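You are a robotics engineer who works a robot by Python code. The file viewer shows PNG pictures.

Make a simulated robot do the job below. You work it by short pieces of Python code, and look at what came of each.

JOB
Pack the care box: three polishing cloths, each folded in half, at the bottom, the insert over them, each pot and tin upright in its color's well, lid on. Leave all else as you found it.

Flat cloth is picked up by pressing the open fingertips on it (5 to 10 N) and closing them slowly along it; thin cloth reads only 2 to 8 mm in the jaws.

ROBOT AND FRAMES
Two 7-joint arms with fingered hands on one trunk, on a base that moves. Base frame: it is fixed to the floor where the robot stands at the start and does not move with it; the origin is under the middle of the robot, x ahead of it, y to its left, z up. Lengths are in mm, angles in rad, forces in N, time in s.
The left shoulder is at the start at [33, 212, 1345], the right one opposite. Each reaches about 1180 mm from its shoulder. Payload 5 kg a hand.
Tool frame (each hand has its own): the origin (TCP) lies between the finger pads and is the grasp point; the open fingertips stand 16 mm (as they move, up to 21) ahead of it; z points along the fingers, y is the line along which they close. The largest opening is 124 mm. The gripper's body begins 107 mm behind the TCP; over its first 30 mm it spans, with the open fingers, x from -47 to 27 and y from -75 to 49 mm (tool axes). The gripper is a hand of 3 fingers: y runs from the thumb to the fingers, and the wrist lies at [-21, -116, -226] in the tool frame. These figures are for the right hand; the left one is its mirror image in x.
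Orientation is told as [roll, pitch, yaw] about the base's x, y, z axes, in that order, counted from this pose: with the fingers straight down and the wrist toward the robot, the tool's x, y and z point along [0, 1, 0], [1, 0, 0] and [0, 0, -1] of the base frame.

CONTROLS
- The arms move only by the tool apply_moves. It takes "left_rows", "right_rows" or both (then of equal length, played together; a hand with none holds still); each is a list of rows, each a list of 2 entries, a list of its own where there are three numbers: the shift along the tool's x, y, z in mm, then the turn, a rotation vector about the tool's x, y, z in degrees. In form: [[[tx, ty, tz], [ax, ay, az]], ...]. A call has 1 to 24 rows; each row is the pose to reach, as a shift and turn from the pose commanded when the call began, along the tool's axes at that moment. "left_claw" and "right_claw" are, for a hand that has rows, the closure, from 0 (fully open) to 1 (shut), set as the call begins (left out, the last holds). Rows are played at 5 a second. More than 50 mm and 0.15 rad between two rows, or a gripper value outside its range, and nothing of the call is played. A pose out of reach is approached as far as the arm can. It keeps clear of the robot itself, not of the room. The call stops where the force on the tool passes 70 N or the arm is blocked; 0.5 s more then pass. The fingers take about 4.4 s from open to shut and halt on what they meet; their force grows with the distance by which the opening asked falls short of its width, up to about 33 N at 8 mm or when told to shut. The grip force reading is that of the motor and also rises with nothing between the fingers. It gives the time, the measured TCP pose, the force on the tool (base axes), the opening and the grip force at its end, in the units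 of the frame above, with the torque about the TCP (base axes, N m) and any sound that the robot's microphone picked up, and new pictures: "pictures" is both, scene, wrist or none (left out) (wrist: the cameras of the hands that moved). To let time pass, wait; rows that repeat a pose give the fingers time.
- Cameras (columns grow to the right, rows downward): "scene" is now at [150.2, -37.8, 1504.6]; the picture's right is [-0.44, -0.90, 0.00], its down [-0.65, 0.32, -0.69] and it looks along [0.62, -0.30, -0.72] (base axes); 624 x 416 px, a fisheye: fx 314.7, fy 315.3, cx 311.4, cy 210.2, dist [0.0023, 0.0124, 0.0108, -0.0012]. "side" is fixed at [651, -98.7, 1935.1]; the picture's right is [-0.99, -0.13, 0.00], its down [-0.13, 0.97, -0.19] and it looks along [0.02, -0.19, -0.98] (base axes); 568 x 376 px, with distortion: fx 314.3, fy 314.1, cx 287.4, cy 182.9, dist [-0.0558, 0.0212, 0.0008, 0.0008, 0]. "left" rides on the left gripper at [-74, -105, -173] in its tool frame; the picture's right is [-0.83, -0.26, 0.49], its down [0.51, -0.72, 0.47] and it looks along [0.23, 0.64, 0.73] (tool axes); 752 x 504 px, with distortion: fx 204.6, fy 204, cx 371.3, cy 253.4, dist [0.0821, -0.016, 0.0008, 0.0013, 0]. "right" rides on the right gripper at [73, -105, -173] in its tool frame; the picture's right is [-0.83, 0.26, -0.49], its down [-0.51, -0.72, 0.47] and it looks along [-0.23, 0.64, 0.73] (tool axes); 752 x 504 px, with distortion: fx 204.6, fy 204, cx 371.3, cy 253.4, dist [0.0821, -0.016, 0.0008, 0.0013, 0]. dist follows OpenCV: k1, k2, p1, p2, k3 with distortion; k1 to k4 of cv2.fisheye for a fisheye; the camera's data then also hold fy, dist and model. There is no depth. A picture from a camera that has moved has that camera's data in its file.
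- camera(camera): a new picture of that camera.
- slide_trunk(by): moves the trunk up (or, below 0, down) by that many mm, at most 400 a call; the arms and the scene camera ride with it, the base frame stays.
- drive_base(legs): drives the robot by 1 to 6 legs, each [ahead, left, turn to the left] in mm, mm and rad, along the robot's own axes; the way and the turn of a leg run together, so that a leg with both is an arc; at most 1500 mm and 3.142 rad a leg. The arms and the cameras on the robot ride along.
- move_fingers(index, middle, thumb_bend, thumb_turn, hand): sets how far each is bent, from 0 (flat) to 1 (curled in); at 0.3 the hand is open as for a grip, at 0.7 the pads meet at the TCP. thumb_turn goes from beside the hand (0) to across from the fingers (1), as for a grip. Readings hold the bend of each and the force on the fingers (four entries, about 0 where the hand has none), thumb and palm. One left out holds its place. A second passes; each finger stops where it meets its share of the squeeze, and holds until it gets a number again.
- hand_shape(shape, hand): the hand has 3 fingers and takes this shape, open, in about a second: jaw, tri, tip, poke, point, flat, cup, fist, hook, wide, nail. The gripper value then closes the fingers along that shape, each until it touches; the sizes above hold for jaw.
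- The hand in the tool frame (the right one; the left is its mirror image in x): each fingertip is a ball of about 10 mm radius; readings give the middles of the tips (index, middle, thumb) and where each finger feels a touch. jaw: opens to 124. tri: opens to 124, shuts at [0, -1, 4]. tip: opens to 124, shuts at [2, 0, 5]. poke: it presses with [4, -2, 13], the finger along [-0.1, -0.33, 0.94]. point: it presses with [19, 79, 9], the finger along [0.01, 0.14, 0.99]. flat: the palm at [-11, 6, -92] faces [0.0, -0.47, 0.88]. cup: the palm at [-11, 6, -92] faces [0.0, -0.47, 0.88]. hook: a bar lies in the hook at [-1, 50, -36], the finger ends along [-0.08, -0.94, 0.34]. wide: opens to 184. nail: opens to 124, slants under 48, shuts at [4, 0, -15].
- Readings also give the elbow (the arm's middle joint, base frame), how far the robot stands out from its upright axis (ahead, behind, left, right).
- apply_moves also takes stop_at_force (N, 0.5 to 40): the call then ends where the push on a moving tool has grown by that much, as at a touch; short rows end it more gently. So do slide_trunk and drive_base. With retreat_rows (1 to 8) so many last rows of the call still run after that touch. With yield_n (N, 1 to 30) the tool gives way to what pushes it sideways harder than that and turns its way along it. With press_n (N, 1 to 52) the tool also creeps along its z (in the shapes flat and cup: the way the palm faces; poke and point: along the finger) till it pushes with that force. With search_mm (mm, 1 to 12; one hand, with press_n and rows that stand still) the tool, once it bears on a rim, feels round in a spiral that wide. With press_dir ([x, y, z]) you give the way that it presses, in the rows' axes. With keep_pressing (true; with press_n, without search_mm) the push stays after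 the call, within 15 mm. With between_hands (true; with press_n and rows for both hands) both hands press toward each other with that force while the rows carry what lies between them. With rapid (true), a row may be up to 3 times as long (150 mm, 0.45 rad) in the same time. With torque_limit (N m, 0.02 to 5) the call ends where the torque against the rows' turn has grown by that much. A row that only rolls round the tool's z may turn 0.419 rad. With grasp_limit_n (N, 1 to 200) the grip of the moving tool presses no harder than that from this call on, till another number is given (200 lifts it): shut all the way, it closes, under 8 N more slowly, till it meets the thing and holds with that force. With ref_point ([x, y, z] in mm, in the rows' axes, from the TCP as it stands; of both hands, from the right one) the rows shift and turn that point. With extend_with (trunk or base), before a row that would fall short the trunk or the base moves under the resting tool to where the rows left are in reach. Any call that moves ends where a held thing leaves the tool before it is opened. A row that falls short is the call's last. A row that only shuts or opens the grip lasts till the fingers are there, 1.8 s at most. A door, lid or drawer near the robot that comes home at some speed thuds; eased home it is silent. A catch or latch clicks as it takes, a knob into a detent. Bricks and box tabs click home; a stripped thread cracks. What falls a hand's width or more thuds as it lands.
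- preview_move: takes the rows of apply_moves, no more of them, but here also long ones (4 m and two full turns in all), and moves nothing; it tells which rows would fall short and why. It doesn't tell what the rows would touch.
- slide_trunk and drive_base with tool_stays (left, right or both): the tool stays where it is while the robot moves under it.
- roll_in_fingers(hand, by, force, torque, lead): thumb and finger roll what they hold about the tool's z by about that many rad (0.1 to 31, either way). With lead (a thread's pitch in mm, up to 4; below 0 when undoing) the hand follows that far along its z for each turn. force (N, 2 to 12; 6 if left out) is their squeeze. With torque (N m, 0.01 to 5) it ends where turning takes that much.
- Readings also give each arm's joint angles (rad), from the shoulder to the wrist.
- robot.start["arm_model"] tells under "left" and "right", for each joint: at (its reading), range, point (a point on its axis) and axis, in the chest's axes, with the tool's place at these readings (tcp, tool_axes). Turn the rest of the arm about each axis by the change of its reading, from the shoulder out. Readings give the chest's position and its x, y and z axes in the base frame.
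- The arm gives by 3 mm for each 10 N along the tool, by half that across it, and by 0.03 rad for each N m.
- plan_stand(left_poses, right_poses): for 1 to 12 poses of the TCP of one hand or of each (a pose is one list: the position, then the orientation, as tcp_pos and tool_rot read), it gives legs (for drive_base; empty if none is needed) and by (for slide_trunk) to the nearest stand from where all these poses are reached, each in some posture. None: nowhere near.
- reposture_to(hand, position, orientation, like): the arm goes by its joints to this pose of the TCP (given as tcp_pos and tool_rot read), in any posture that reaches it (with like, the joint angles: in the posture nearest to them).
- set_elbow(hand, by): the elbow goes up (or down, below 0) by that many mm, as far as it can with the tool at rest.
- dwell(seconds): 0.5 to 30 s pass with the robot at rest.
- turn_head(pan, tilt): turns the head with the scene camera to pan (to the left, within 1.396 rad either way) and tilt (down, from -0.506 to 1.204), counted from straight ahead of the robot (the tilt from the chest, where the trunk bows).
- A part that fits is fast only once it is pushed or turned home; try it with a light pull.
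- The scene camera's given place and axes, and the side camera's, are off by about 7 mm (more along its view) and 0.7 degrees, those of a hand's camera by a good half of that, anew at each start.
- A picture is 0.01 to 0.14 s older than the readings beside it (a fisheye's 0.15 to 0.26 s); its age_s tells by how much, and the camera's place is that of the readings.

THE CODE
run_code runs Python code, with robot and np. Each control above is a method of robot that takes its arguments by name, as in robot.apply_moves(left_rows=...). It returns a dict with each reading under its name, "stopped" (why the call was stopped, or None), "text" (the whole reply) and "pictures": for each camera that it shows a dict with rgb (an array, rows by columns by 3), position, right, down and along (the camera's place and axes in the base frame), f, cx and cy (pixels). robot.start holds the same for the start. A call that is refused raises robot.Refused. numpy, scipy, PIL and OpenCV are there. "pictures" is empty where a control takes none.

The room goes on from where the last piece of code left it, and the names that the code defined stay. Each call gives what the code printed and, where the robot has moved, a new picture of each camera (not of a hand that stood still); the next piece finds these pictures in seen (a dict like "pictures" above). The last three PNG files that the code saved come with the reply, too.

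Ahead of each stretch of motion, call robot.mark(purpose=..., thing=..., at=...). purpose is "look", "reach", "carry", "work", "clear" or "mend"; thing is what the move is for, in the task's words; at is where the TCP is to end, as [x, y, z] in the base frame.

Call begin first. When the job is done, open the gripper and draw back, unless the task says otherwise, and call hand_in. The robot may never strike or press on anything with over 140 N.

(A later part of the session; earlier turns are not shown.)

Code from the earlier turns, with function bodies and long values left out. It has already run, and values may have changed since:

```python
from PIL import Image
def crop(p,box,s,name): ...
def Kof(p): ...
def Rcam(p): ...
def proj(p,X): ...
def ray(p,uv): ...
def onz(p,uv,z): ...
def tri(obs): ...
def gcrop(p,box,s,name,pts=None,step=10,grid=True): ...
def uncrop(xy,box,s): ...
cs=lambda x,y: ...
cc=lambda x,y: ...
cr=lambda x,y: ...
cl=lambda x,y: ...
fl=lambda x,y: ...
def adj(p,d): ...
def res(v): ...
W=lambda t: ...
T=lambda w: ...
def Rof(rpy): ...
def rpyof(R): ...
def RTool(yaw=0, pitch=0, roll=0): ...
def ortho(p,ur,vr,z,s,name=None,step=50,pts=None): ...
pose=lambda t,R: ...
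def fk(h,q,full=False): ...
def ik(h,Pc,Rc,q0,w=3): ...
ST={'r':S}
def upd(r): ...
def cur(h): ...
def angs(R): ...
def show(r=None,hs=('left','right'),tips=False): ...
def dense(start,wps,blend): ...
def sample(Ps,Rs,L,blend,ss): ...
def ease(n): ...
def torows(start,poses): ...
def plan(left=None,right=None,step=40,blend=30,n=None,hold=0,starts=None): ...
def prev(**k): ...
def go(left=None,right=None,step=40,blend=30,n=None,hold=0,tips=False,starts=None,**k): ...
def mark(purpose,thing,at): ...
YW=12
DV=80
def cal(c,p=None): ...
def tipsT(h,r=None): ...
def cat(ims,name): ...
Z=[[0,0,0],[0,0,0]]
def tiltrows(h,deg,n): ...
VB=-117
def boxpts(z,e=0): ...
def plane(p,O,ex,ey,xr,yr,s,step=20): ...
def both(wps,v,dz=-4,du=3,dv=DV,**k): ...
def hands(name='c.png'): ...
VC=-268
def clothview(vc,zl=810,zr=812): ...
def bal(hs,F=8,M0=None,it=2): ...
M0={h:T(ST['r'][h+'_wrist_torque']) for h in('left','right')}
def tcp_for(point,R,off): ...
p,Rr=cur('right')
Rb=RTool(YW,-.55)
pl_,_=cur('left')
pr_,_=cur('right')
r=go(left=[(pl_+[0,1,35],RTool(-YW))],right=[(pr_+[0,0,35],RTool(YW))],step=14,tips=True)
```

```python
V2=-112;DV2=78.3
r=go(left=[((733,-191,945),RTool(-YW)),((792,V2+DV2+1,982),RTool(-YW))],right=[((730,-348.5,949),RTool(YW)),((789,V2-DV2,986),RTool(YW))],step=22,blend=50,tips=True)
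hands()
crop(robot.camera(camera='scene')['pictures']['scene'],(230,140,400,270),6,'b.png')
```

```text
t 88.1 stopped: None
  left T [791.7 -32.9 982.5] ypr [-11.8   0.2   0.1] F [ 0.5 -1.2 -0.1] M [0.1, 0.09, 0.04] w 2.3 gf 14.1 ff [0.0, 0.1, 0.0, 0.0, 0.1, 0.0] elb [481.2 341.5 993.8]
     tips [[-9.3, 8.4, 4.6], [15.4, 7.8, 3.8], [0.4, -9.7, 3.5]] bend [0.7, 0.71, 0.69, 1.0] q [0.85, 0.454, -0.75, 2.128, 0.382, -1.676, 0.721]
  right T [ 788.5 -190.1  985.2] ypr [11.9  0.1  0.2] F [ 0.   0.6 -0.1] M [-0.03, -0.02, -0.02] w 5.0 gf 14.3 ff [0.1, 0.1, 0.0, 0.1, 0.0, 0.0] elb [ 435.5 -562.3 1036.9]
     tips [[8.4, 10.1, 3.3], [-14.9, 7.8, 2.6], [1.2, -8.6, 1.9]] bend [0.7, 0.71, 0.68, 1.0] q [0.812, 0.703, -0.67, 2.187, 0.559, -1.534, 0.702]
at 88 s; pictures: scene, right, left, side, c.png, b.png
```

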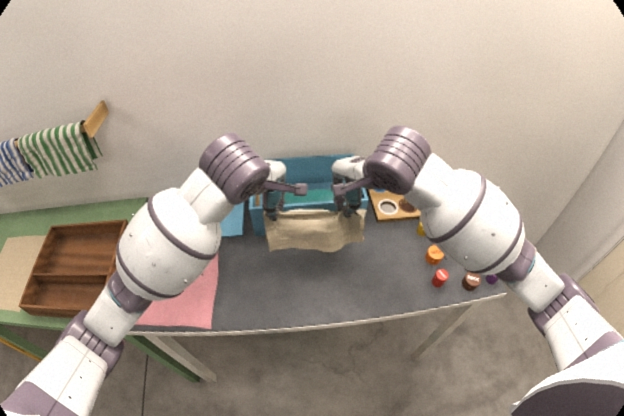

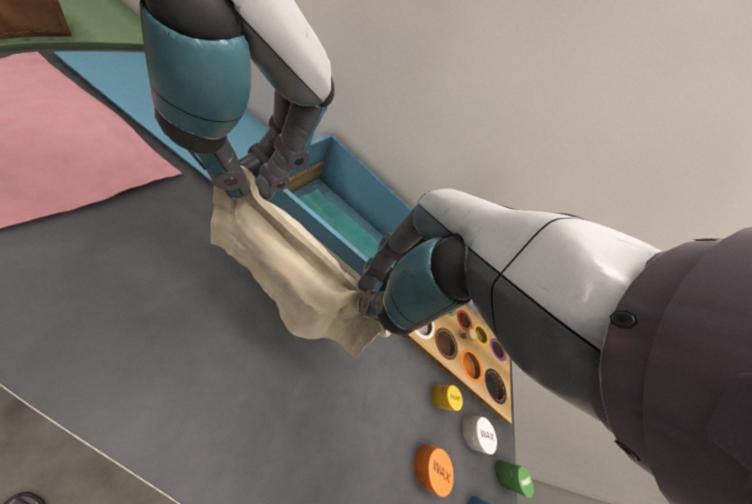

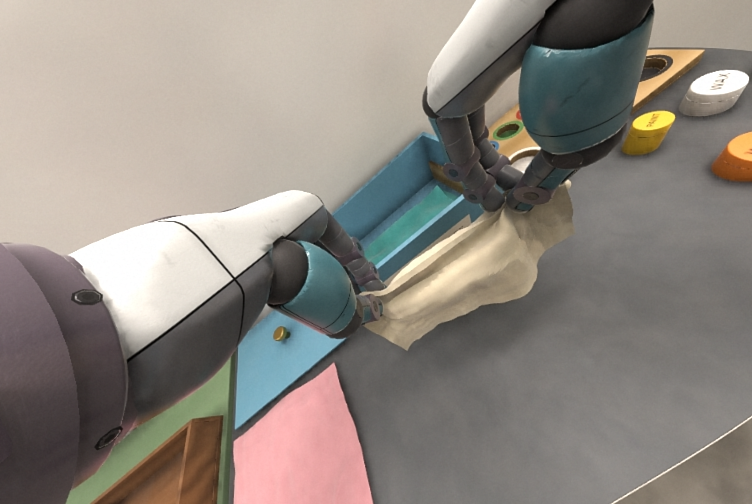

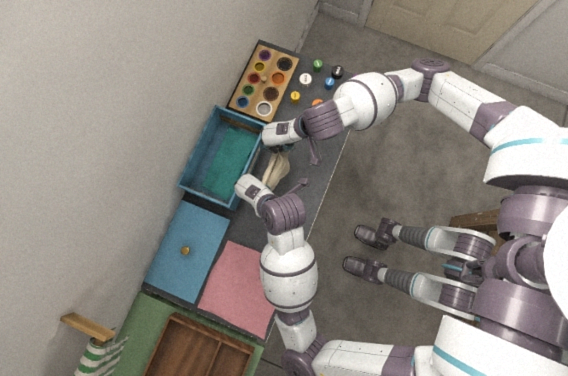

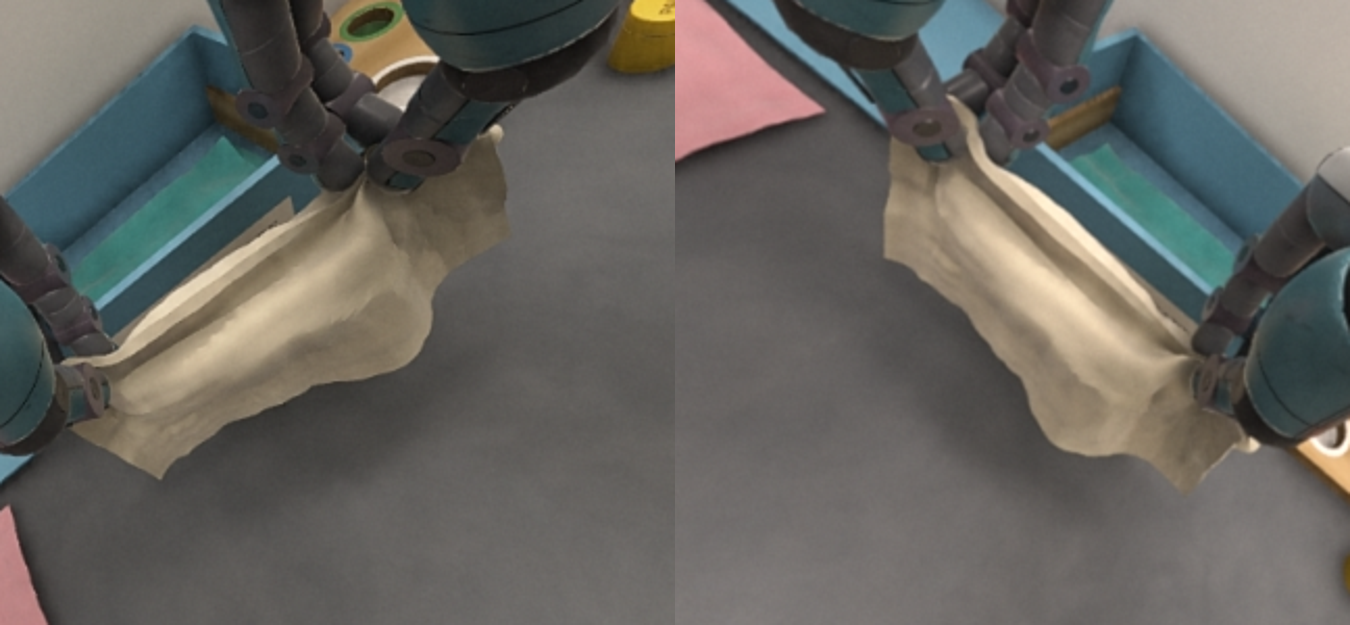

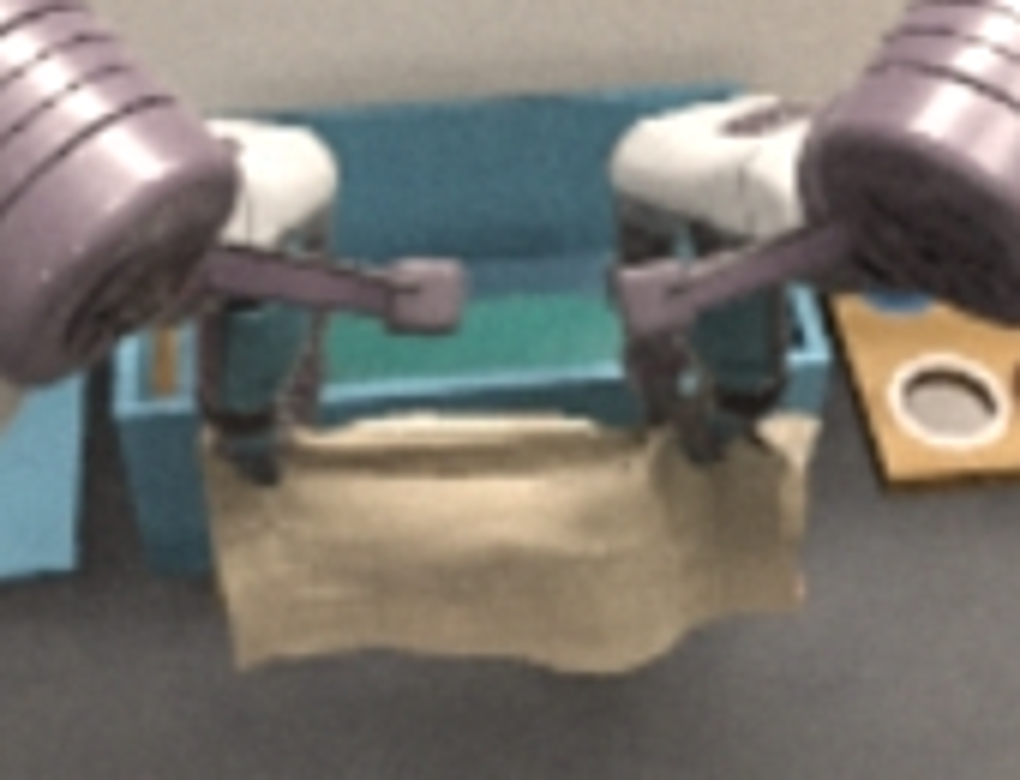

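```python
mark('carry','cream polishing cloth',(986,V2,848))
r=go(**both([(880,974,0),(926,921,0),(952,886,-3),(973,866,-8),(986,848,-12)],V2,du=2,dv=DV2),step=16,blend=25)
hands()
cat([ortho(cal('left'),(840,1080),(-300,60),824,1.9),ortho(cal('right'),(840,1080),(-300,60),827,1.9)],'a.png')
```

```text
t 92.5 stopped: None
  left T [988.1 -32.5 845.1] ypr [-12.2 -12.1   0. ] F [ 0.2 -1.9 -0.2] M [0.05, 0.02, 0.05] w 2.3 gf 13.8 ff [0.0, 0.0, 0.1, 0.0, 0.1, 0.0] elb [494.2 298.6 984.1]
  right T [ 987.  -190.6  848.9] ypr [ 12.1 -12.1  -0.2] F [0.3 1.8 0.1] M [-0.03, 0.01, -0.04] w 4.8 gf 13.4 ff [0.0, 0.0, 0.0, 0.0, 0.0, 0.0] elb [ 467.7 -490.  1004. ]
at 93 s; pictures: scene, right, left, side, c.png, a.png
```

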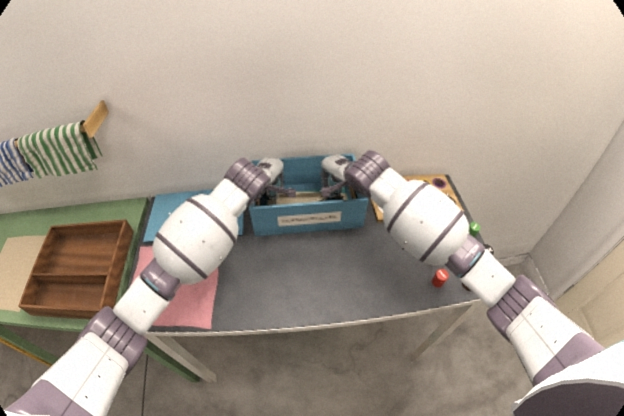

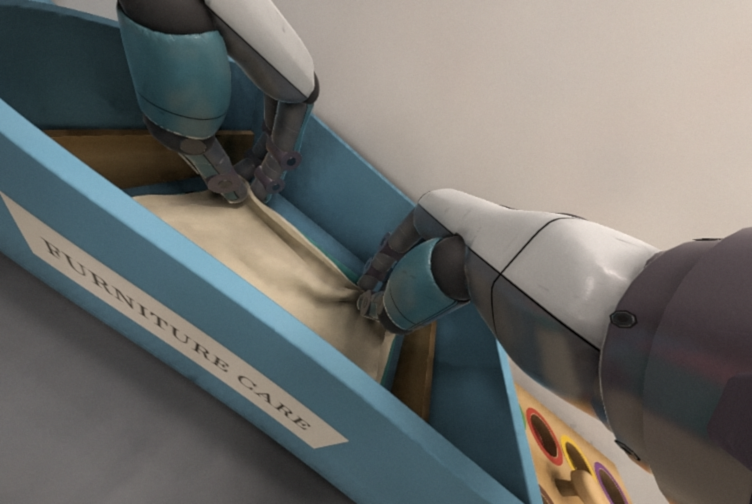

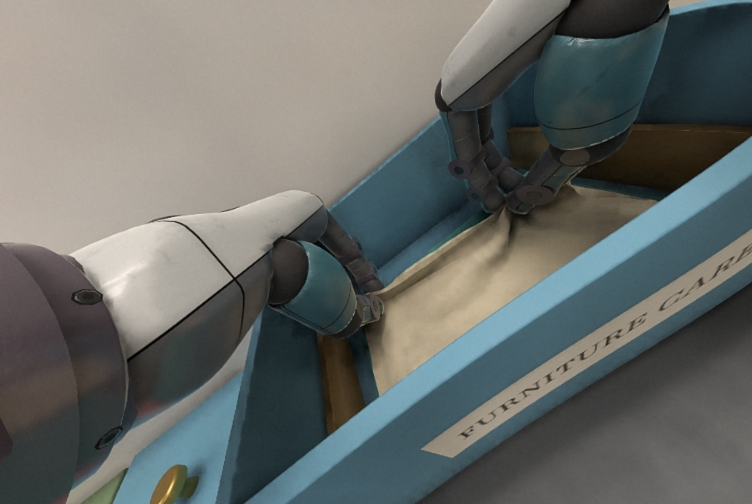

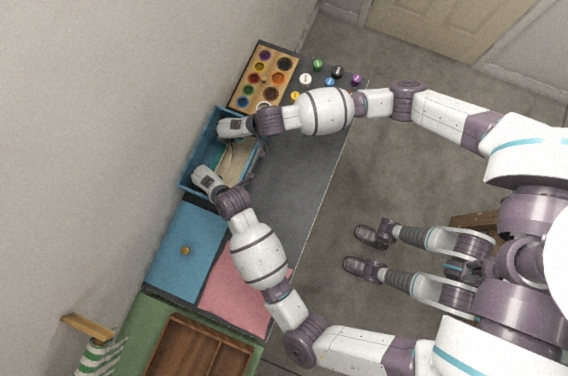

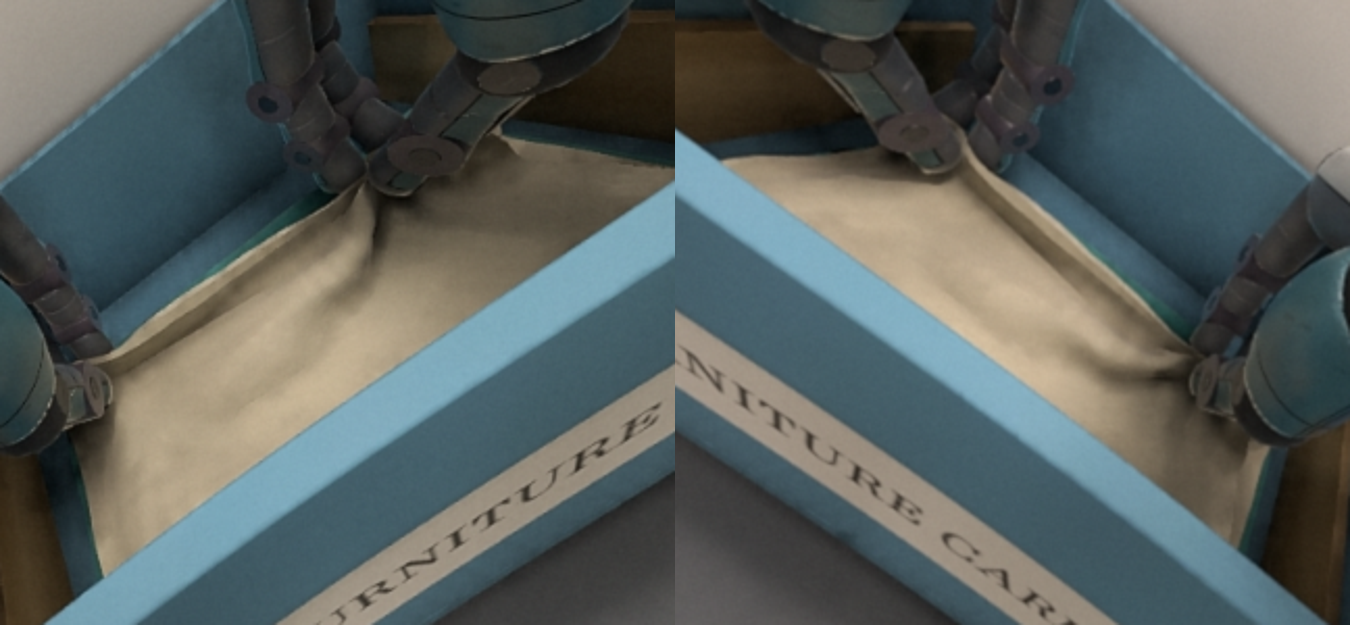

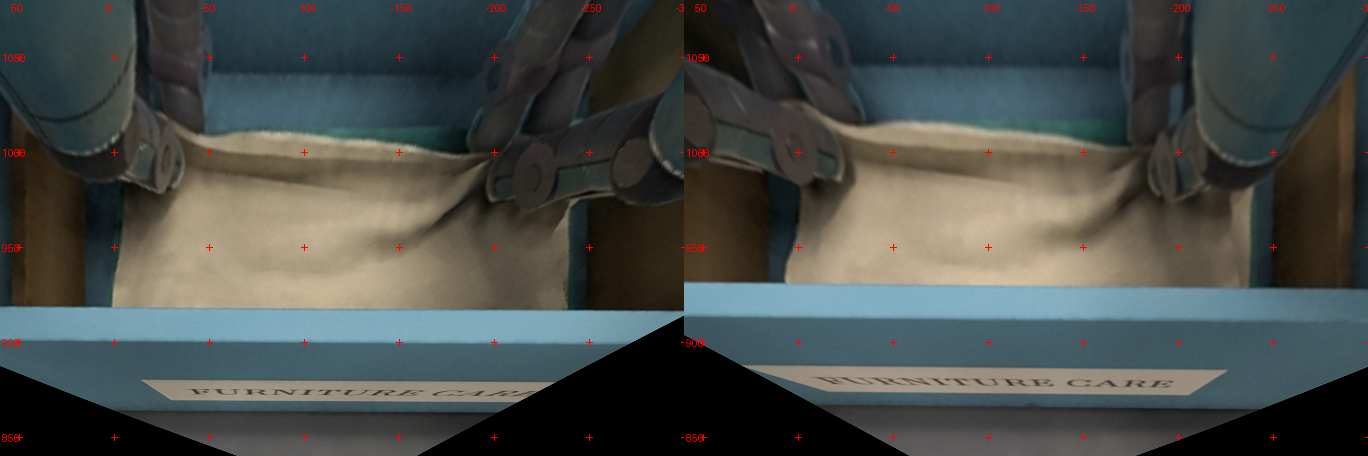

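```python
mark('clear','cream polishing cloth',(966,V2,975))
r=go(**both([(985,850,-12)],V2,du=2,dv=DV2),n=4,left_claw=.82,right_claw=.82)
hands('b.png')
r=go(**both([(984,900,-9),(968,975,0)],V2,dv=DV2),step=30)
hands()
P7=dict(seen);R7=ST['r']
cat([ortho(cal('left'),(840,1080),(-300,60),824,1.9),ortho(cal('right'),(840,1080),(-300,60),827,1.9)],'a.png')
```

```text
t 94.4 stopped: None
  left T [988.  -31.7 845.7] ypr [-11.7 -12.1   0.1] F [ 0.3 -0.5  0.4] M [0.09, 0.08, 0.05] w 23.7 gf 0.0 ff [0.0, 0.0, 0.0, 0.0, 0.0, 0.1] elb [493.7 297.  983.1]
  right T [ 984.7 -190.6  850.7] ypr [ 12.1 -12.1  -0.3] F [0.  0.3 0.2] M [-0.07, 0.01, -0.03] w 22.1 gf 0.1 ff [0.0, 0.0, 0.0, 0.0, 0.0, 0.1] elb [ 467.  -491.1 1004.2]
t 96.3 stopped: None
  left T [970.5 -33.  971.6] ypr [-12.   -0.1  -0.1] F [ 0.4 -0.6  0. ] M [0.09, 0.05, 0.03] w 23.7 gf 0.1 ff [0.0, 0.0, 0.1, 0.0, 0.1, 0.0] elb [ 556.   291.6 1039. ]
  right T [ 967.6 -190.9  975. ] ypr [12.   0.3  0.3] F [0.1 0.1 0.1] M [-0.03, 0.01, -0.02] w 22.1 gf 0.0 ff [0.0, 0.0, 0.0, 0.1, 0.0, 0.0] elb [ 527.9 -495.3 1063.1]
at 96 s; pictures: scene, right, left, side, b.png, c.png, a.png
```

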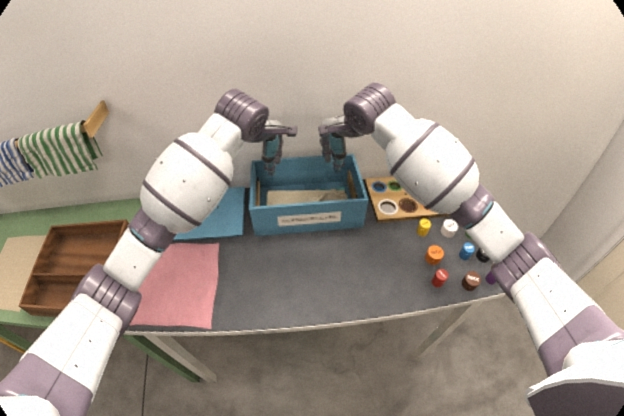

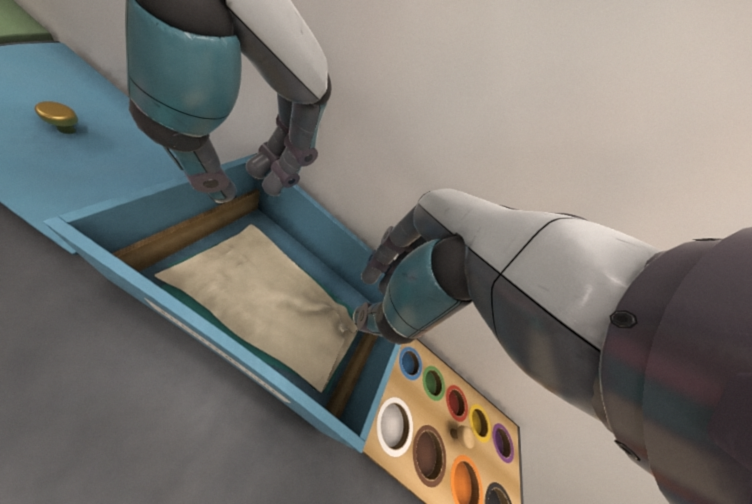

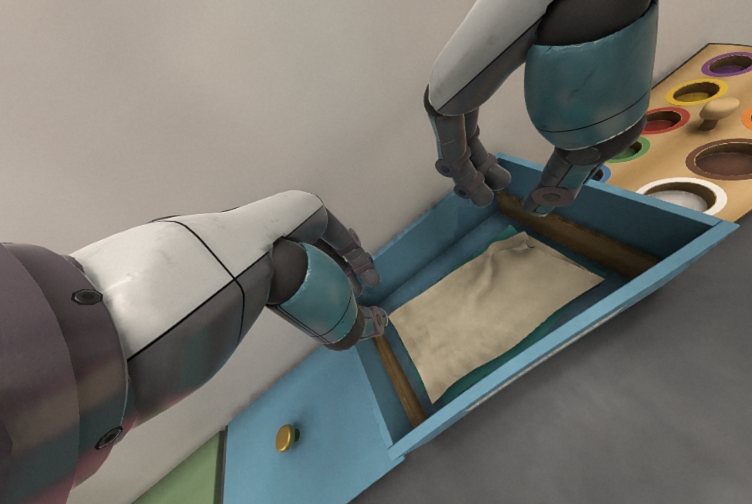

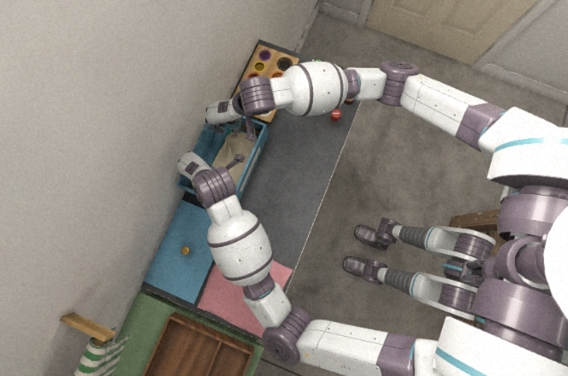

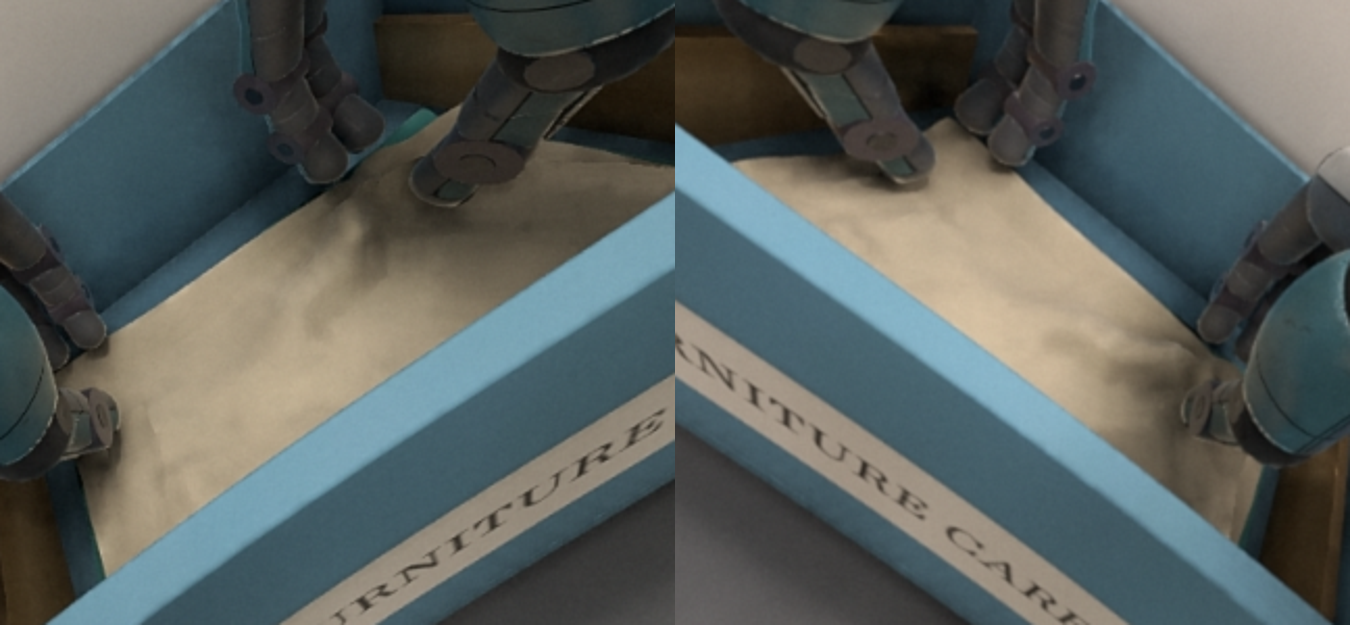

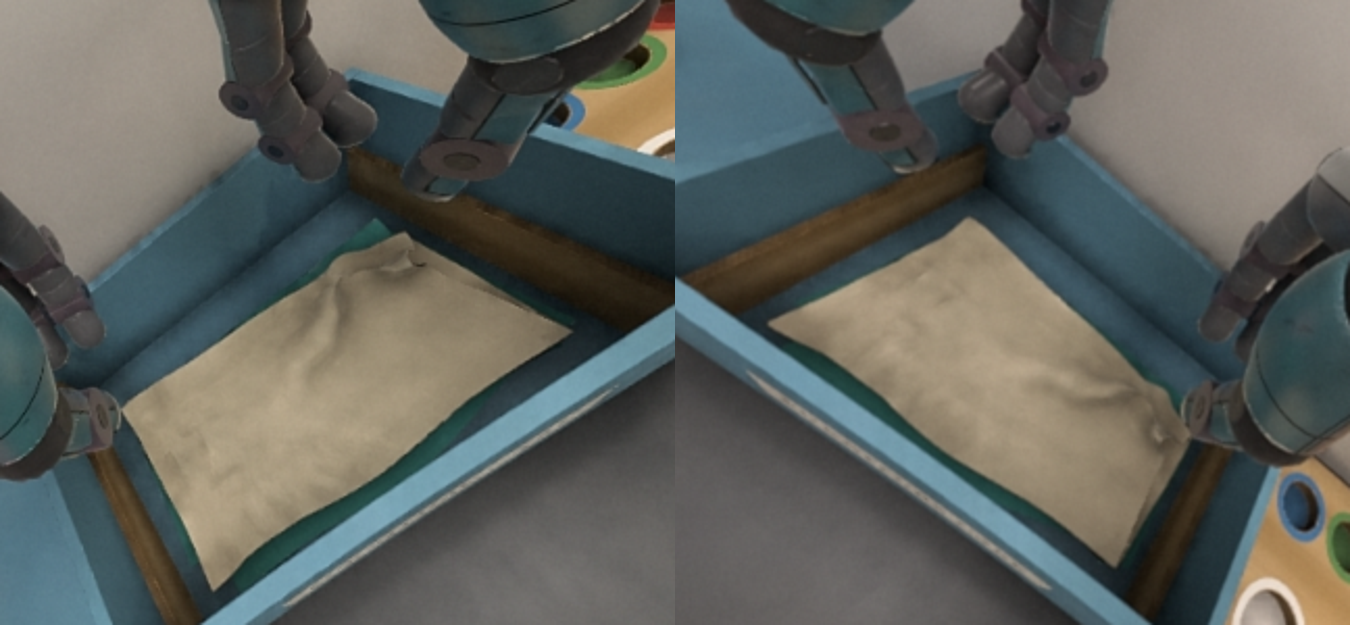

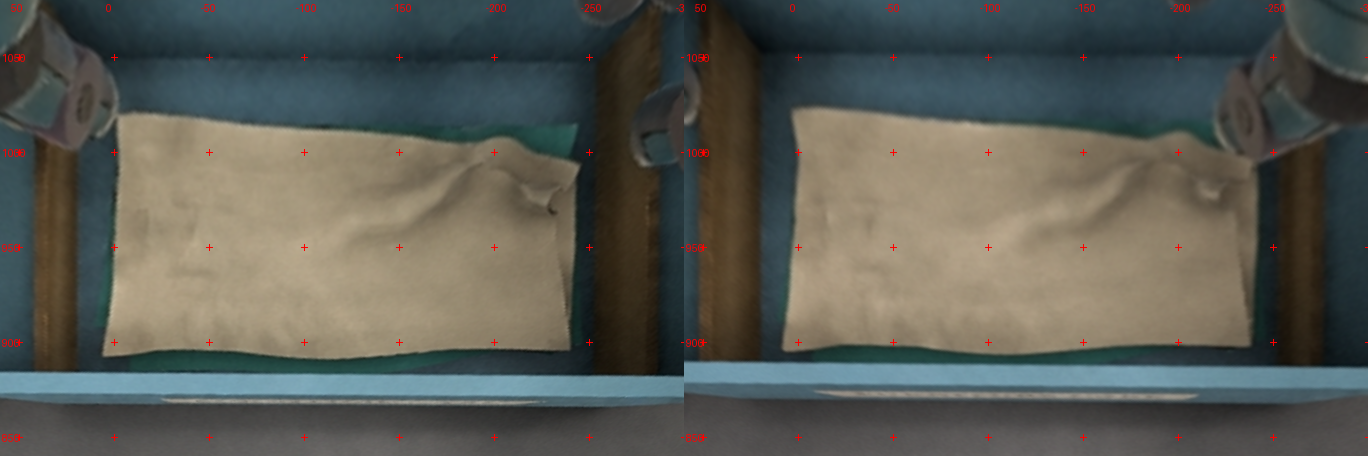

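```python
VP=266
mark('reach','pink polishing cloth',(730,VP,848))
PL,PR=-0.25,-0.75
pl=dict(left=[((800,200,972),RTool(-YW)),((733,VP+DV,846),RTool(-YW,PL))],right=[((800,40,976),RTool(YW)),((730,VP-DV,850),RTool(YW,PR))])
print(robot.preview_move(**plan(**pl,step=42,blend=70))['text'][:300])
r=go(**pl,step=42,blend=70,left_claw=.56,right_claw=.56,tips=True)
clothview(VP,808,811)
P8=dict(seen);R8=ST['r']
```

```text
every row is in reach
left fingertips at the last pose, as now bent (base frame): [[811.0, 136.0, 842.0], [822.0, 157.0, 842.0], [777.0, 163.0, 844.0]]
right fingertips at the last pose, as now bent (base frame): [[776.0, 6.0, 845.0], [775.0, -17.0, 845.0], [733.0, -1.0, 845.0]]
t 99.7 stopped: None
  left T [733.7 346.9 846.4] ypr [-11.9   0.2   0. ] F [ 0.3 -0.5  0.2] M [0.09, 0.09, 0.03] w 54.0 gf 0.1 ff [0.0, 0.0, 0.1, 0.0, 0.0, 0.0] elb [ 234.2  587.8 1140.9]
     tips [[-9.1, 36.0, 5.4], [16.1, 37.0, 4.8], [0.0, -38.0, 2.9]] bend [0.53, 0.52, 0.53, 1.0] q [0.19, 1.155, -0.288, 2.026, 0.782, -0.857, 0.436]
  right T [731.9 186.3 849.2] ypr [12.1 -0.8  0.2] F [0.  0.  0.1] M [0.01, 0.0, -0.01] w 50.4 gf 0.0 ff [0.0, 0.0, 0.1, 0.0, 0.0, 0.0] elb [ 492.2 -268.   955. ]
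     tips [[9.5, 36.8, 4.4], [-15.1, 35.7, 5.2], [-0.5, -37.9, 3.9]] bend [0.52, 0.53, 0.53, 1.0] q [0.85, 0.065, -1.171, 1.772, 0.026, -1.569, 1.004]
at 100 s; pictures: scene, right, left, side, a.png
```

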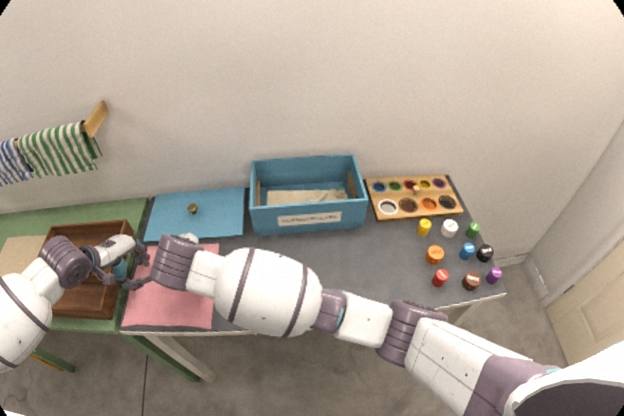

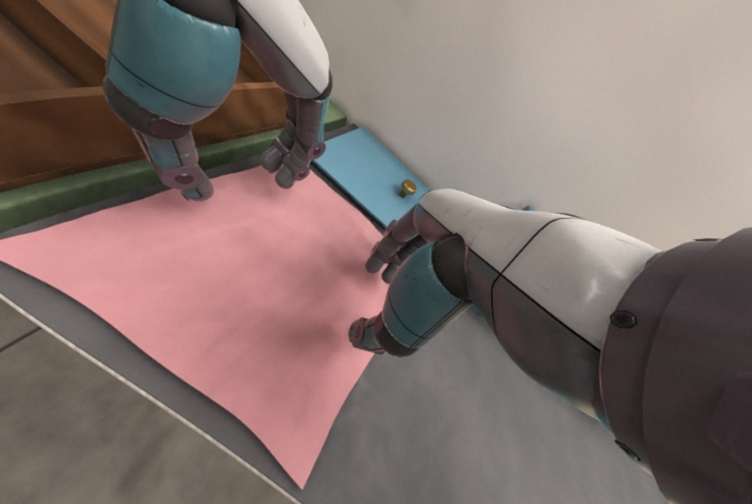

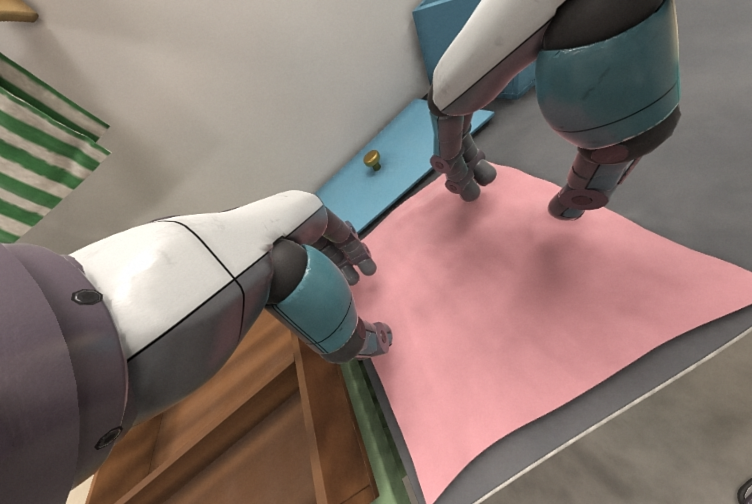

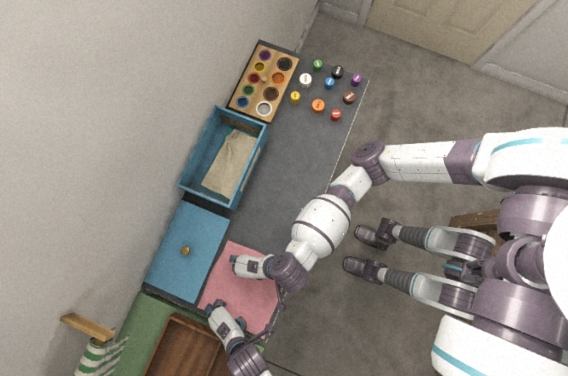

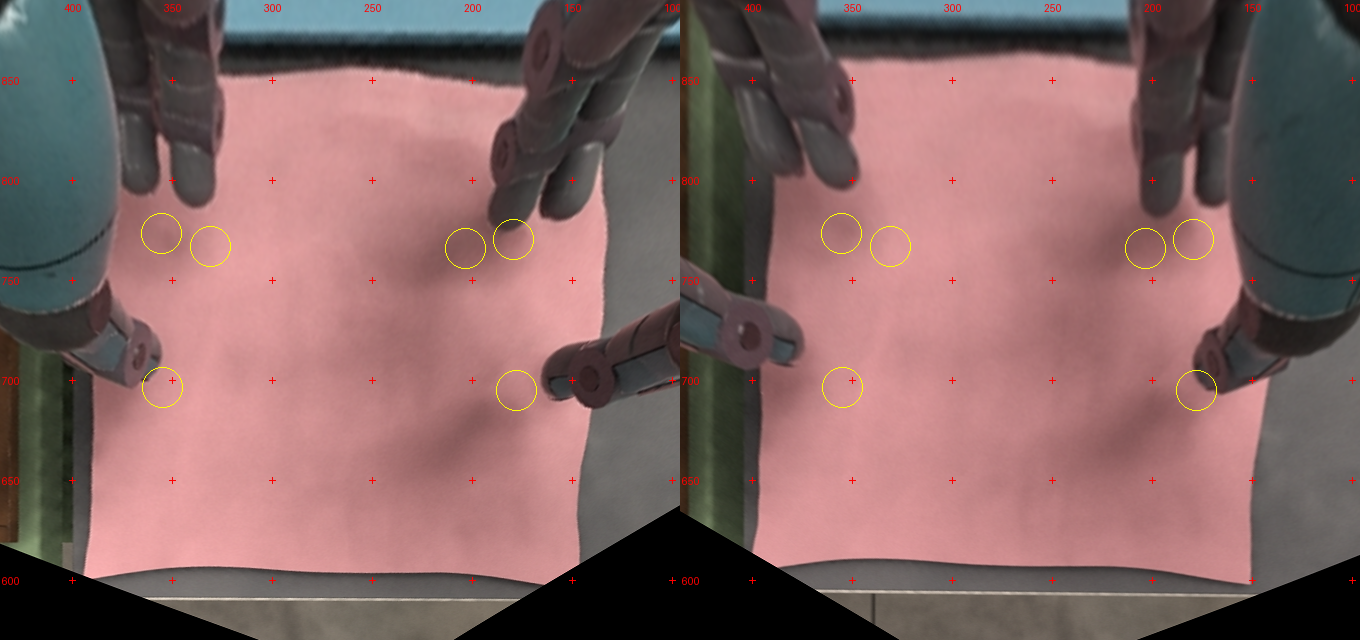

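```python
def bal(hs,F=8,M0=None,it=2,g=1.15):
    for i in range(it):
        r=ST['r'];d={}
        for h in hs:
            f=T(r[h+'_ft_force']);m=T(r[h+'_wrist_torque'])-M0[h]
            e=m[1]+0.015*f[0]
            d[h]=float(np.clip(g*e*(1.6 if abs(e)>.03*f[2] else 1),-.6,.6)) if abs(e)>.09 else 0
        if not any(d.values()): break
        print('tilt',d)
        upd(robot.apply_moves(**{h+'_rows':tiltrows(h,d[h],2) for h in hs},press_n=F));show(hs=hs)
r=go(left=[((731,VP+DV-1,824),RTool(-YW,PL))],right=[((728.5,VP-DV+2,827),RTool(YW,PR))],step=12)
M0={h:T(r[h+'_wrist_torque']) for h in('left','right')}
r=upd(robot.apply_moves(left_rows=[Z]*6,right_rows=[Z]*6,press_n=8));show(tips=True)
bal(['left','right'],8,M0)
clothview(VP,808,811)
```

```text
t 100.7 stopped: None
  left T [730.7 345.1 824.9] ypr [-12.4  -0.3   0. ] F [ 0.2 -0.4  0.3] M [0.07, 0.05, 0.04] w 54.0 gf 0.1 ff [0.0, 0.0, 0.1, 0.0, 0.0, 0.0] elb [ 229.3  582.3 1130.2]
  right T [728.4 188.3 827.5] ypr [11.6 -0.6 -0.3] F [-0.   0.4  0. ] M [-0.06, -0.02, -0.03] w 50.4 gf 0.1 ff [0.0, 0.1, 0.0, 0.0, 0.0, 0.0] elb [ 484.3 -265.7  948.7]
t 102.4 stopped: None
  left T [730.1 344.2 815.8] ypr [-12.3  -0.2   0.1] F [ 0.3 -0.7 10.9] M [0.1, 0.52, 0.03] w 54.6 gf 0.1 ff [0.1, 0.1, 0.0, 0.0, 0.9, 0.1] elb [ 230.   579.4 1123.1]
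     tips [[-8.3, 37.3, 5.2], [16.1, 37.0, 4.8], [0.0, -37.7, 3.8]] bend [0.53, 0.52, 0.53, 1.0] q [0.178, 1.117, -0.312, 1.99, 0.742, -0.817, 0.415]
  right T [728.  188.4 822.1] ypr [11.7 -0.9  0. ] F [ 0.5 -0.6  8.5] M [-0.06, 0.12, -0.01] w 54.4 gf 0.0 ff [0.0, 0.0, 0.1, 0.1, 4.9, 0.0] elb [ 481.7 -266.6  946.9]
     tips [[8.1, 36.8, 5.2], [-15.9, 36.9, 4.9], [-0.5, -37.9, 3.9]] bend [0.52, 0.52, 0.52, 1.0] q [0.824, 0.063, -1.185, 1.733, -0.007, -1.527, 1.018]
tilt {'left': 0.6, 'right': 0.17253768909414824}
t 103.0 stopped: None
  left T [731.1 344.5 815.5] ypr [-12.3   0.3   0. ] F [-0.2 -1.9  6.3] M [0.1, 0.21, 0.08] w 54.8 gf 0.1 ff [0.0, 0.0, 0.0, 0.1, 0.1, 0.0] elb [ 231.2  578.8 1122. ]
  right T [728.8 188.4 822. ] ypr [11.7 -0.9  0. ] F [ 0.1 -0.9  7.6] M [-0.01, 0.03, -0.01] w 55.0 gf 0.0 ff [0.3, 0.0, 0.0, 0.0, 3.0, 0.0] elb [ 481.7 -266.6  946.9]
tilt {'left': 0.18313806955490988, 'right': 0}
t 103.9 stopped: None
  left T [731.  344.4 815.5] ypr [-12.2   0.3   0. ] F [ 0.5 -2.   7. ] M [0.11, 0.22, 0.07] w 54.8 gf 0.1 ff [0.0, 0.0, 0.0, 0.1, 0.1, 0.1] elb [ 232.2  579.  1121.9]
  right T [728.7 188.1 822.1] ypr [11.8 -1.   0. ] F [ 0.5 -0.9  8.5] M [-0.03, 0.26, 0.06] w 54.4 gf 0.1 ff [0.0, 0.1, 0.0, 0.1, 6.0, 0.0] elb [ 481.7 -266.6  946.9]
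at 104 s; pictures: scene, right, left, side, a.png
```

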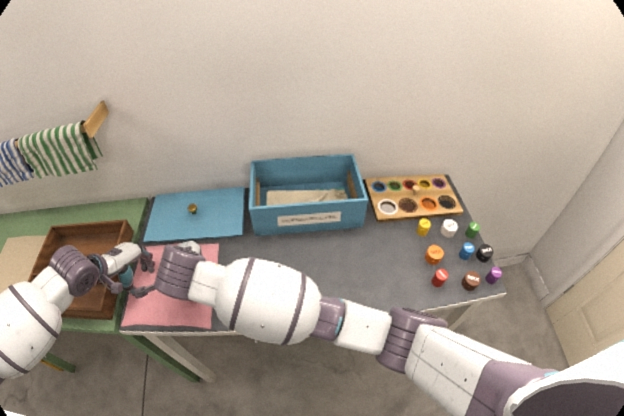

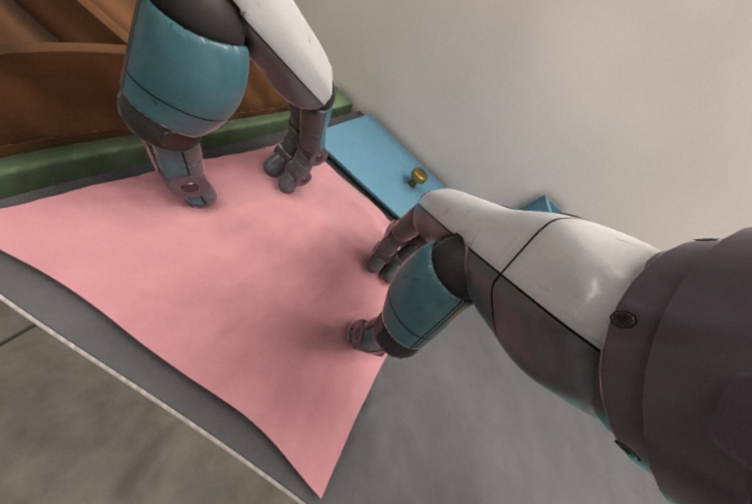

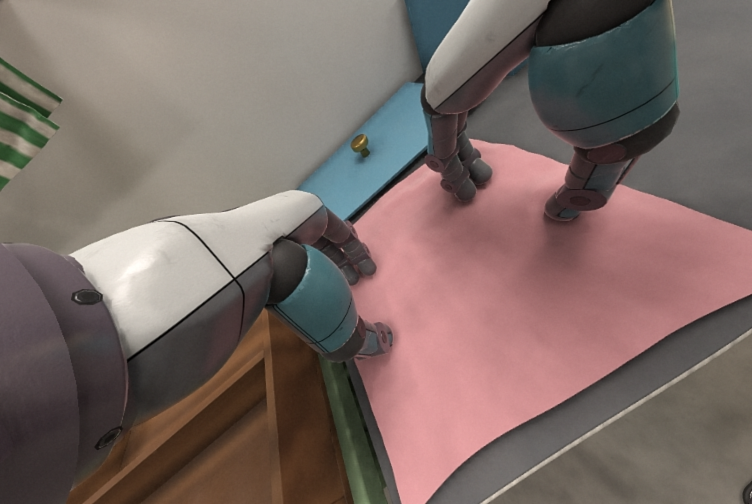

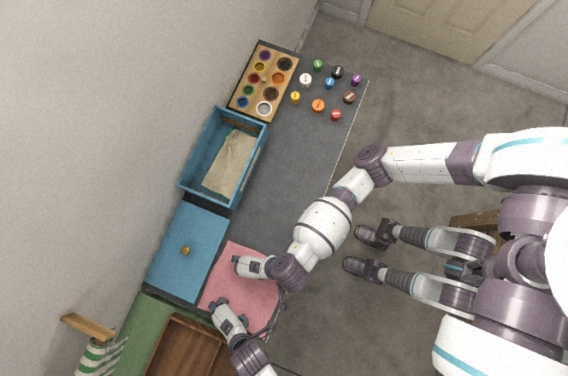

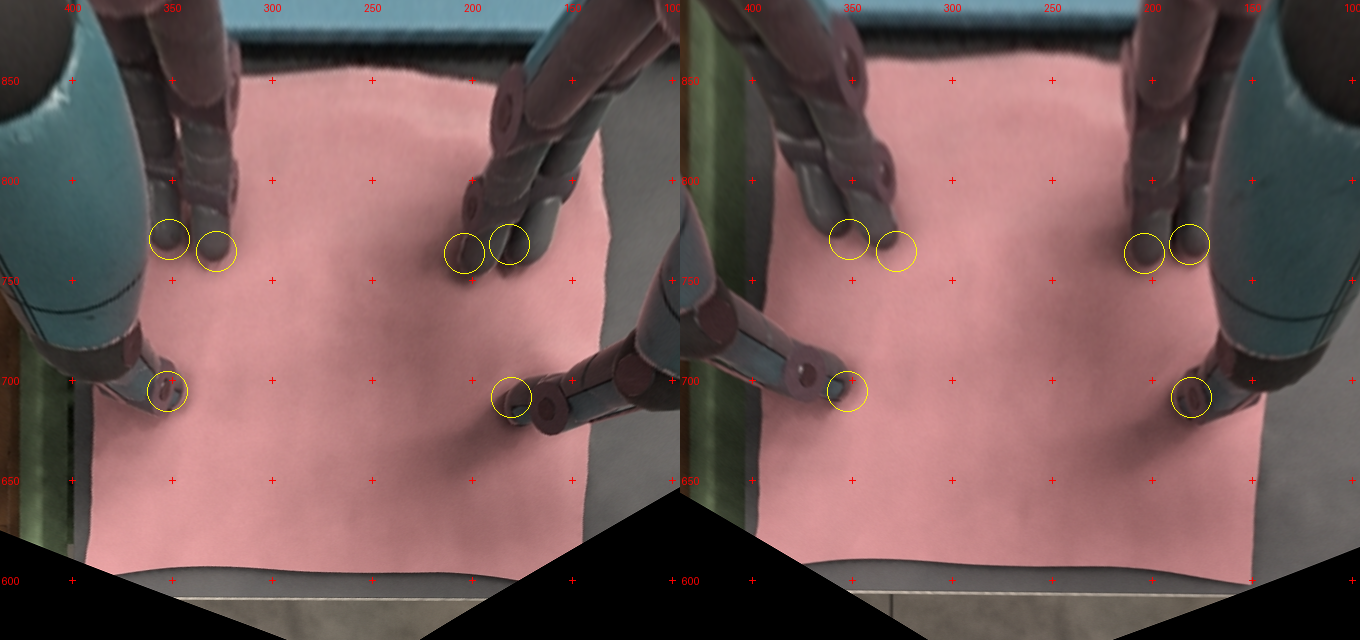

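```python
r=upd(robot.apply_moves(left_rows=tiltrows('left',.27,3),right_rows=tiltrows('right',.25,3),press_n=8));show(tips=True)
def imb(h):
    r=ST['r'];f=T(r[h+'_ft_force']);m=T(r[h+'_wrist_torque'])-M0[h];return (m[1]+.015*f[0])/max(f[2],1)*1000
print(imb('left'),imb('right'))
if max(abs(imb('left')),abs(imb('right')))<17:
    mark('work','pink polishing cloth',(730,VP,820))
    r=upd(robot.apply_moves(left_rows=[Z]*2,right_rows=[Z]*2,press_n=7,left_claw=.8,right_claw=.8));show(tips=True)
clothview(VP,808,811)
cat([Image.fromarray(seen[c]['rgb']).crop(b).resize((700,700),Image.BICUBIC) for c,b in(('left',(400,110,640,350)),('right',(130,110,370,350)))],'b.png')
```

```text
t 105.0 stopped: None
  left T [731.1 344.3 815.8] ypr [-12.2   0.1   0. ] F [-0.9 -1.6  9.7] M [0.03, -0.19, 0.06] w 52.9 gf 0.1 ff [1.5, 0.1, 0.0, 0.1, 0.0, 0.0] elb [ 231.1  578.9 1122. ]
     tips [[-9.2, 35.9, 5.1], [14.9, 37.1, 4.3], [0.0, -37.7, 3.8]] bend [0.53, 0.52, 0.53, 1.0] q [0.185, 1.114, -0.316, 1.988, 0.744, -0.824, 0.415]
  right T [728.8 188.5 822.1] ypr [11.8 -0.7  0.1] F [ 0.9 -1.1  6.5] M [-0.04, 0.12, 0.06] w 54.2 gf 0.0 ff [0.1, 0.0, 0.1, 0.1, 3.7, 0.1] elb [ 481.4 -266.7  948.1]
     tips [[8.1, 36.8, 5.2], [-14.6, 36.5, 5.2], [0.2, -38.1, 4.2]] bend [0.52, 0.53, 0.53, 1.0] q [0.824, 0.063, -1.182, 1.731, -0.002, -1.525, 1.014]
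-25.97921407679338 24.862778240491508
at 105 s; pictures: scene, side, a.png, b.png
```

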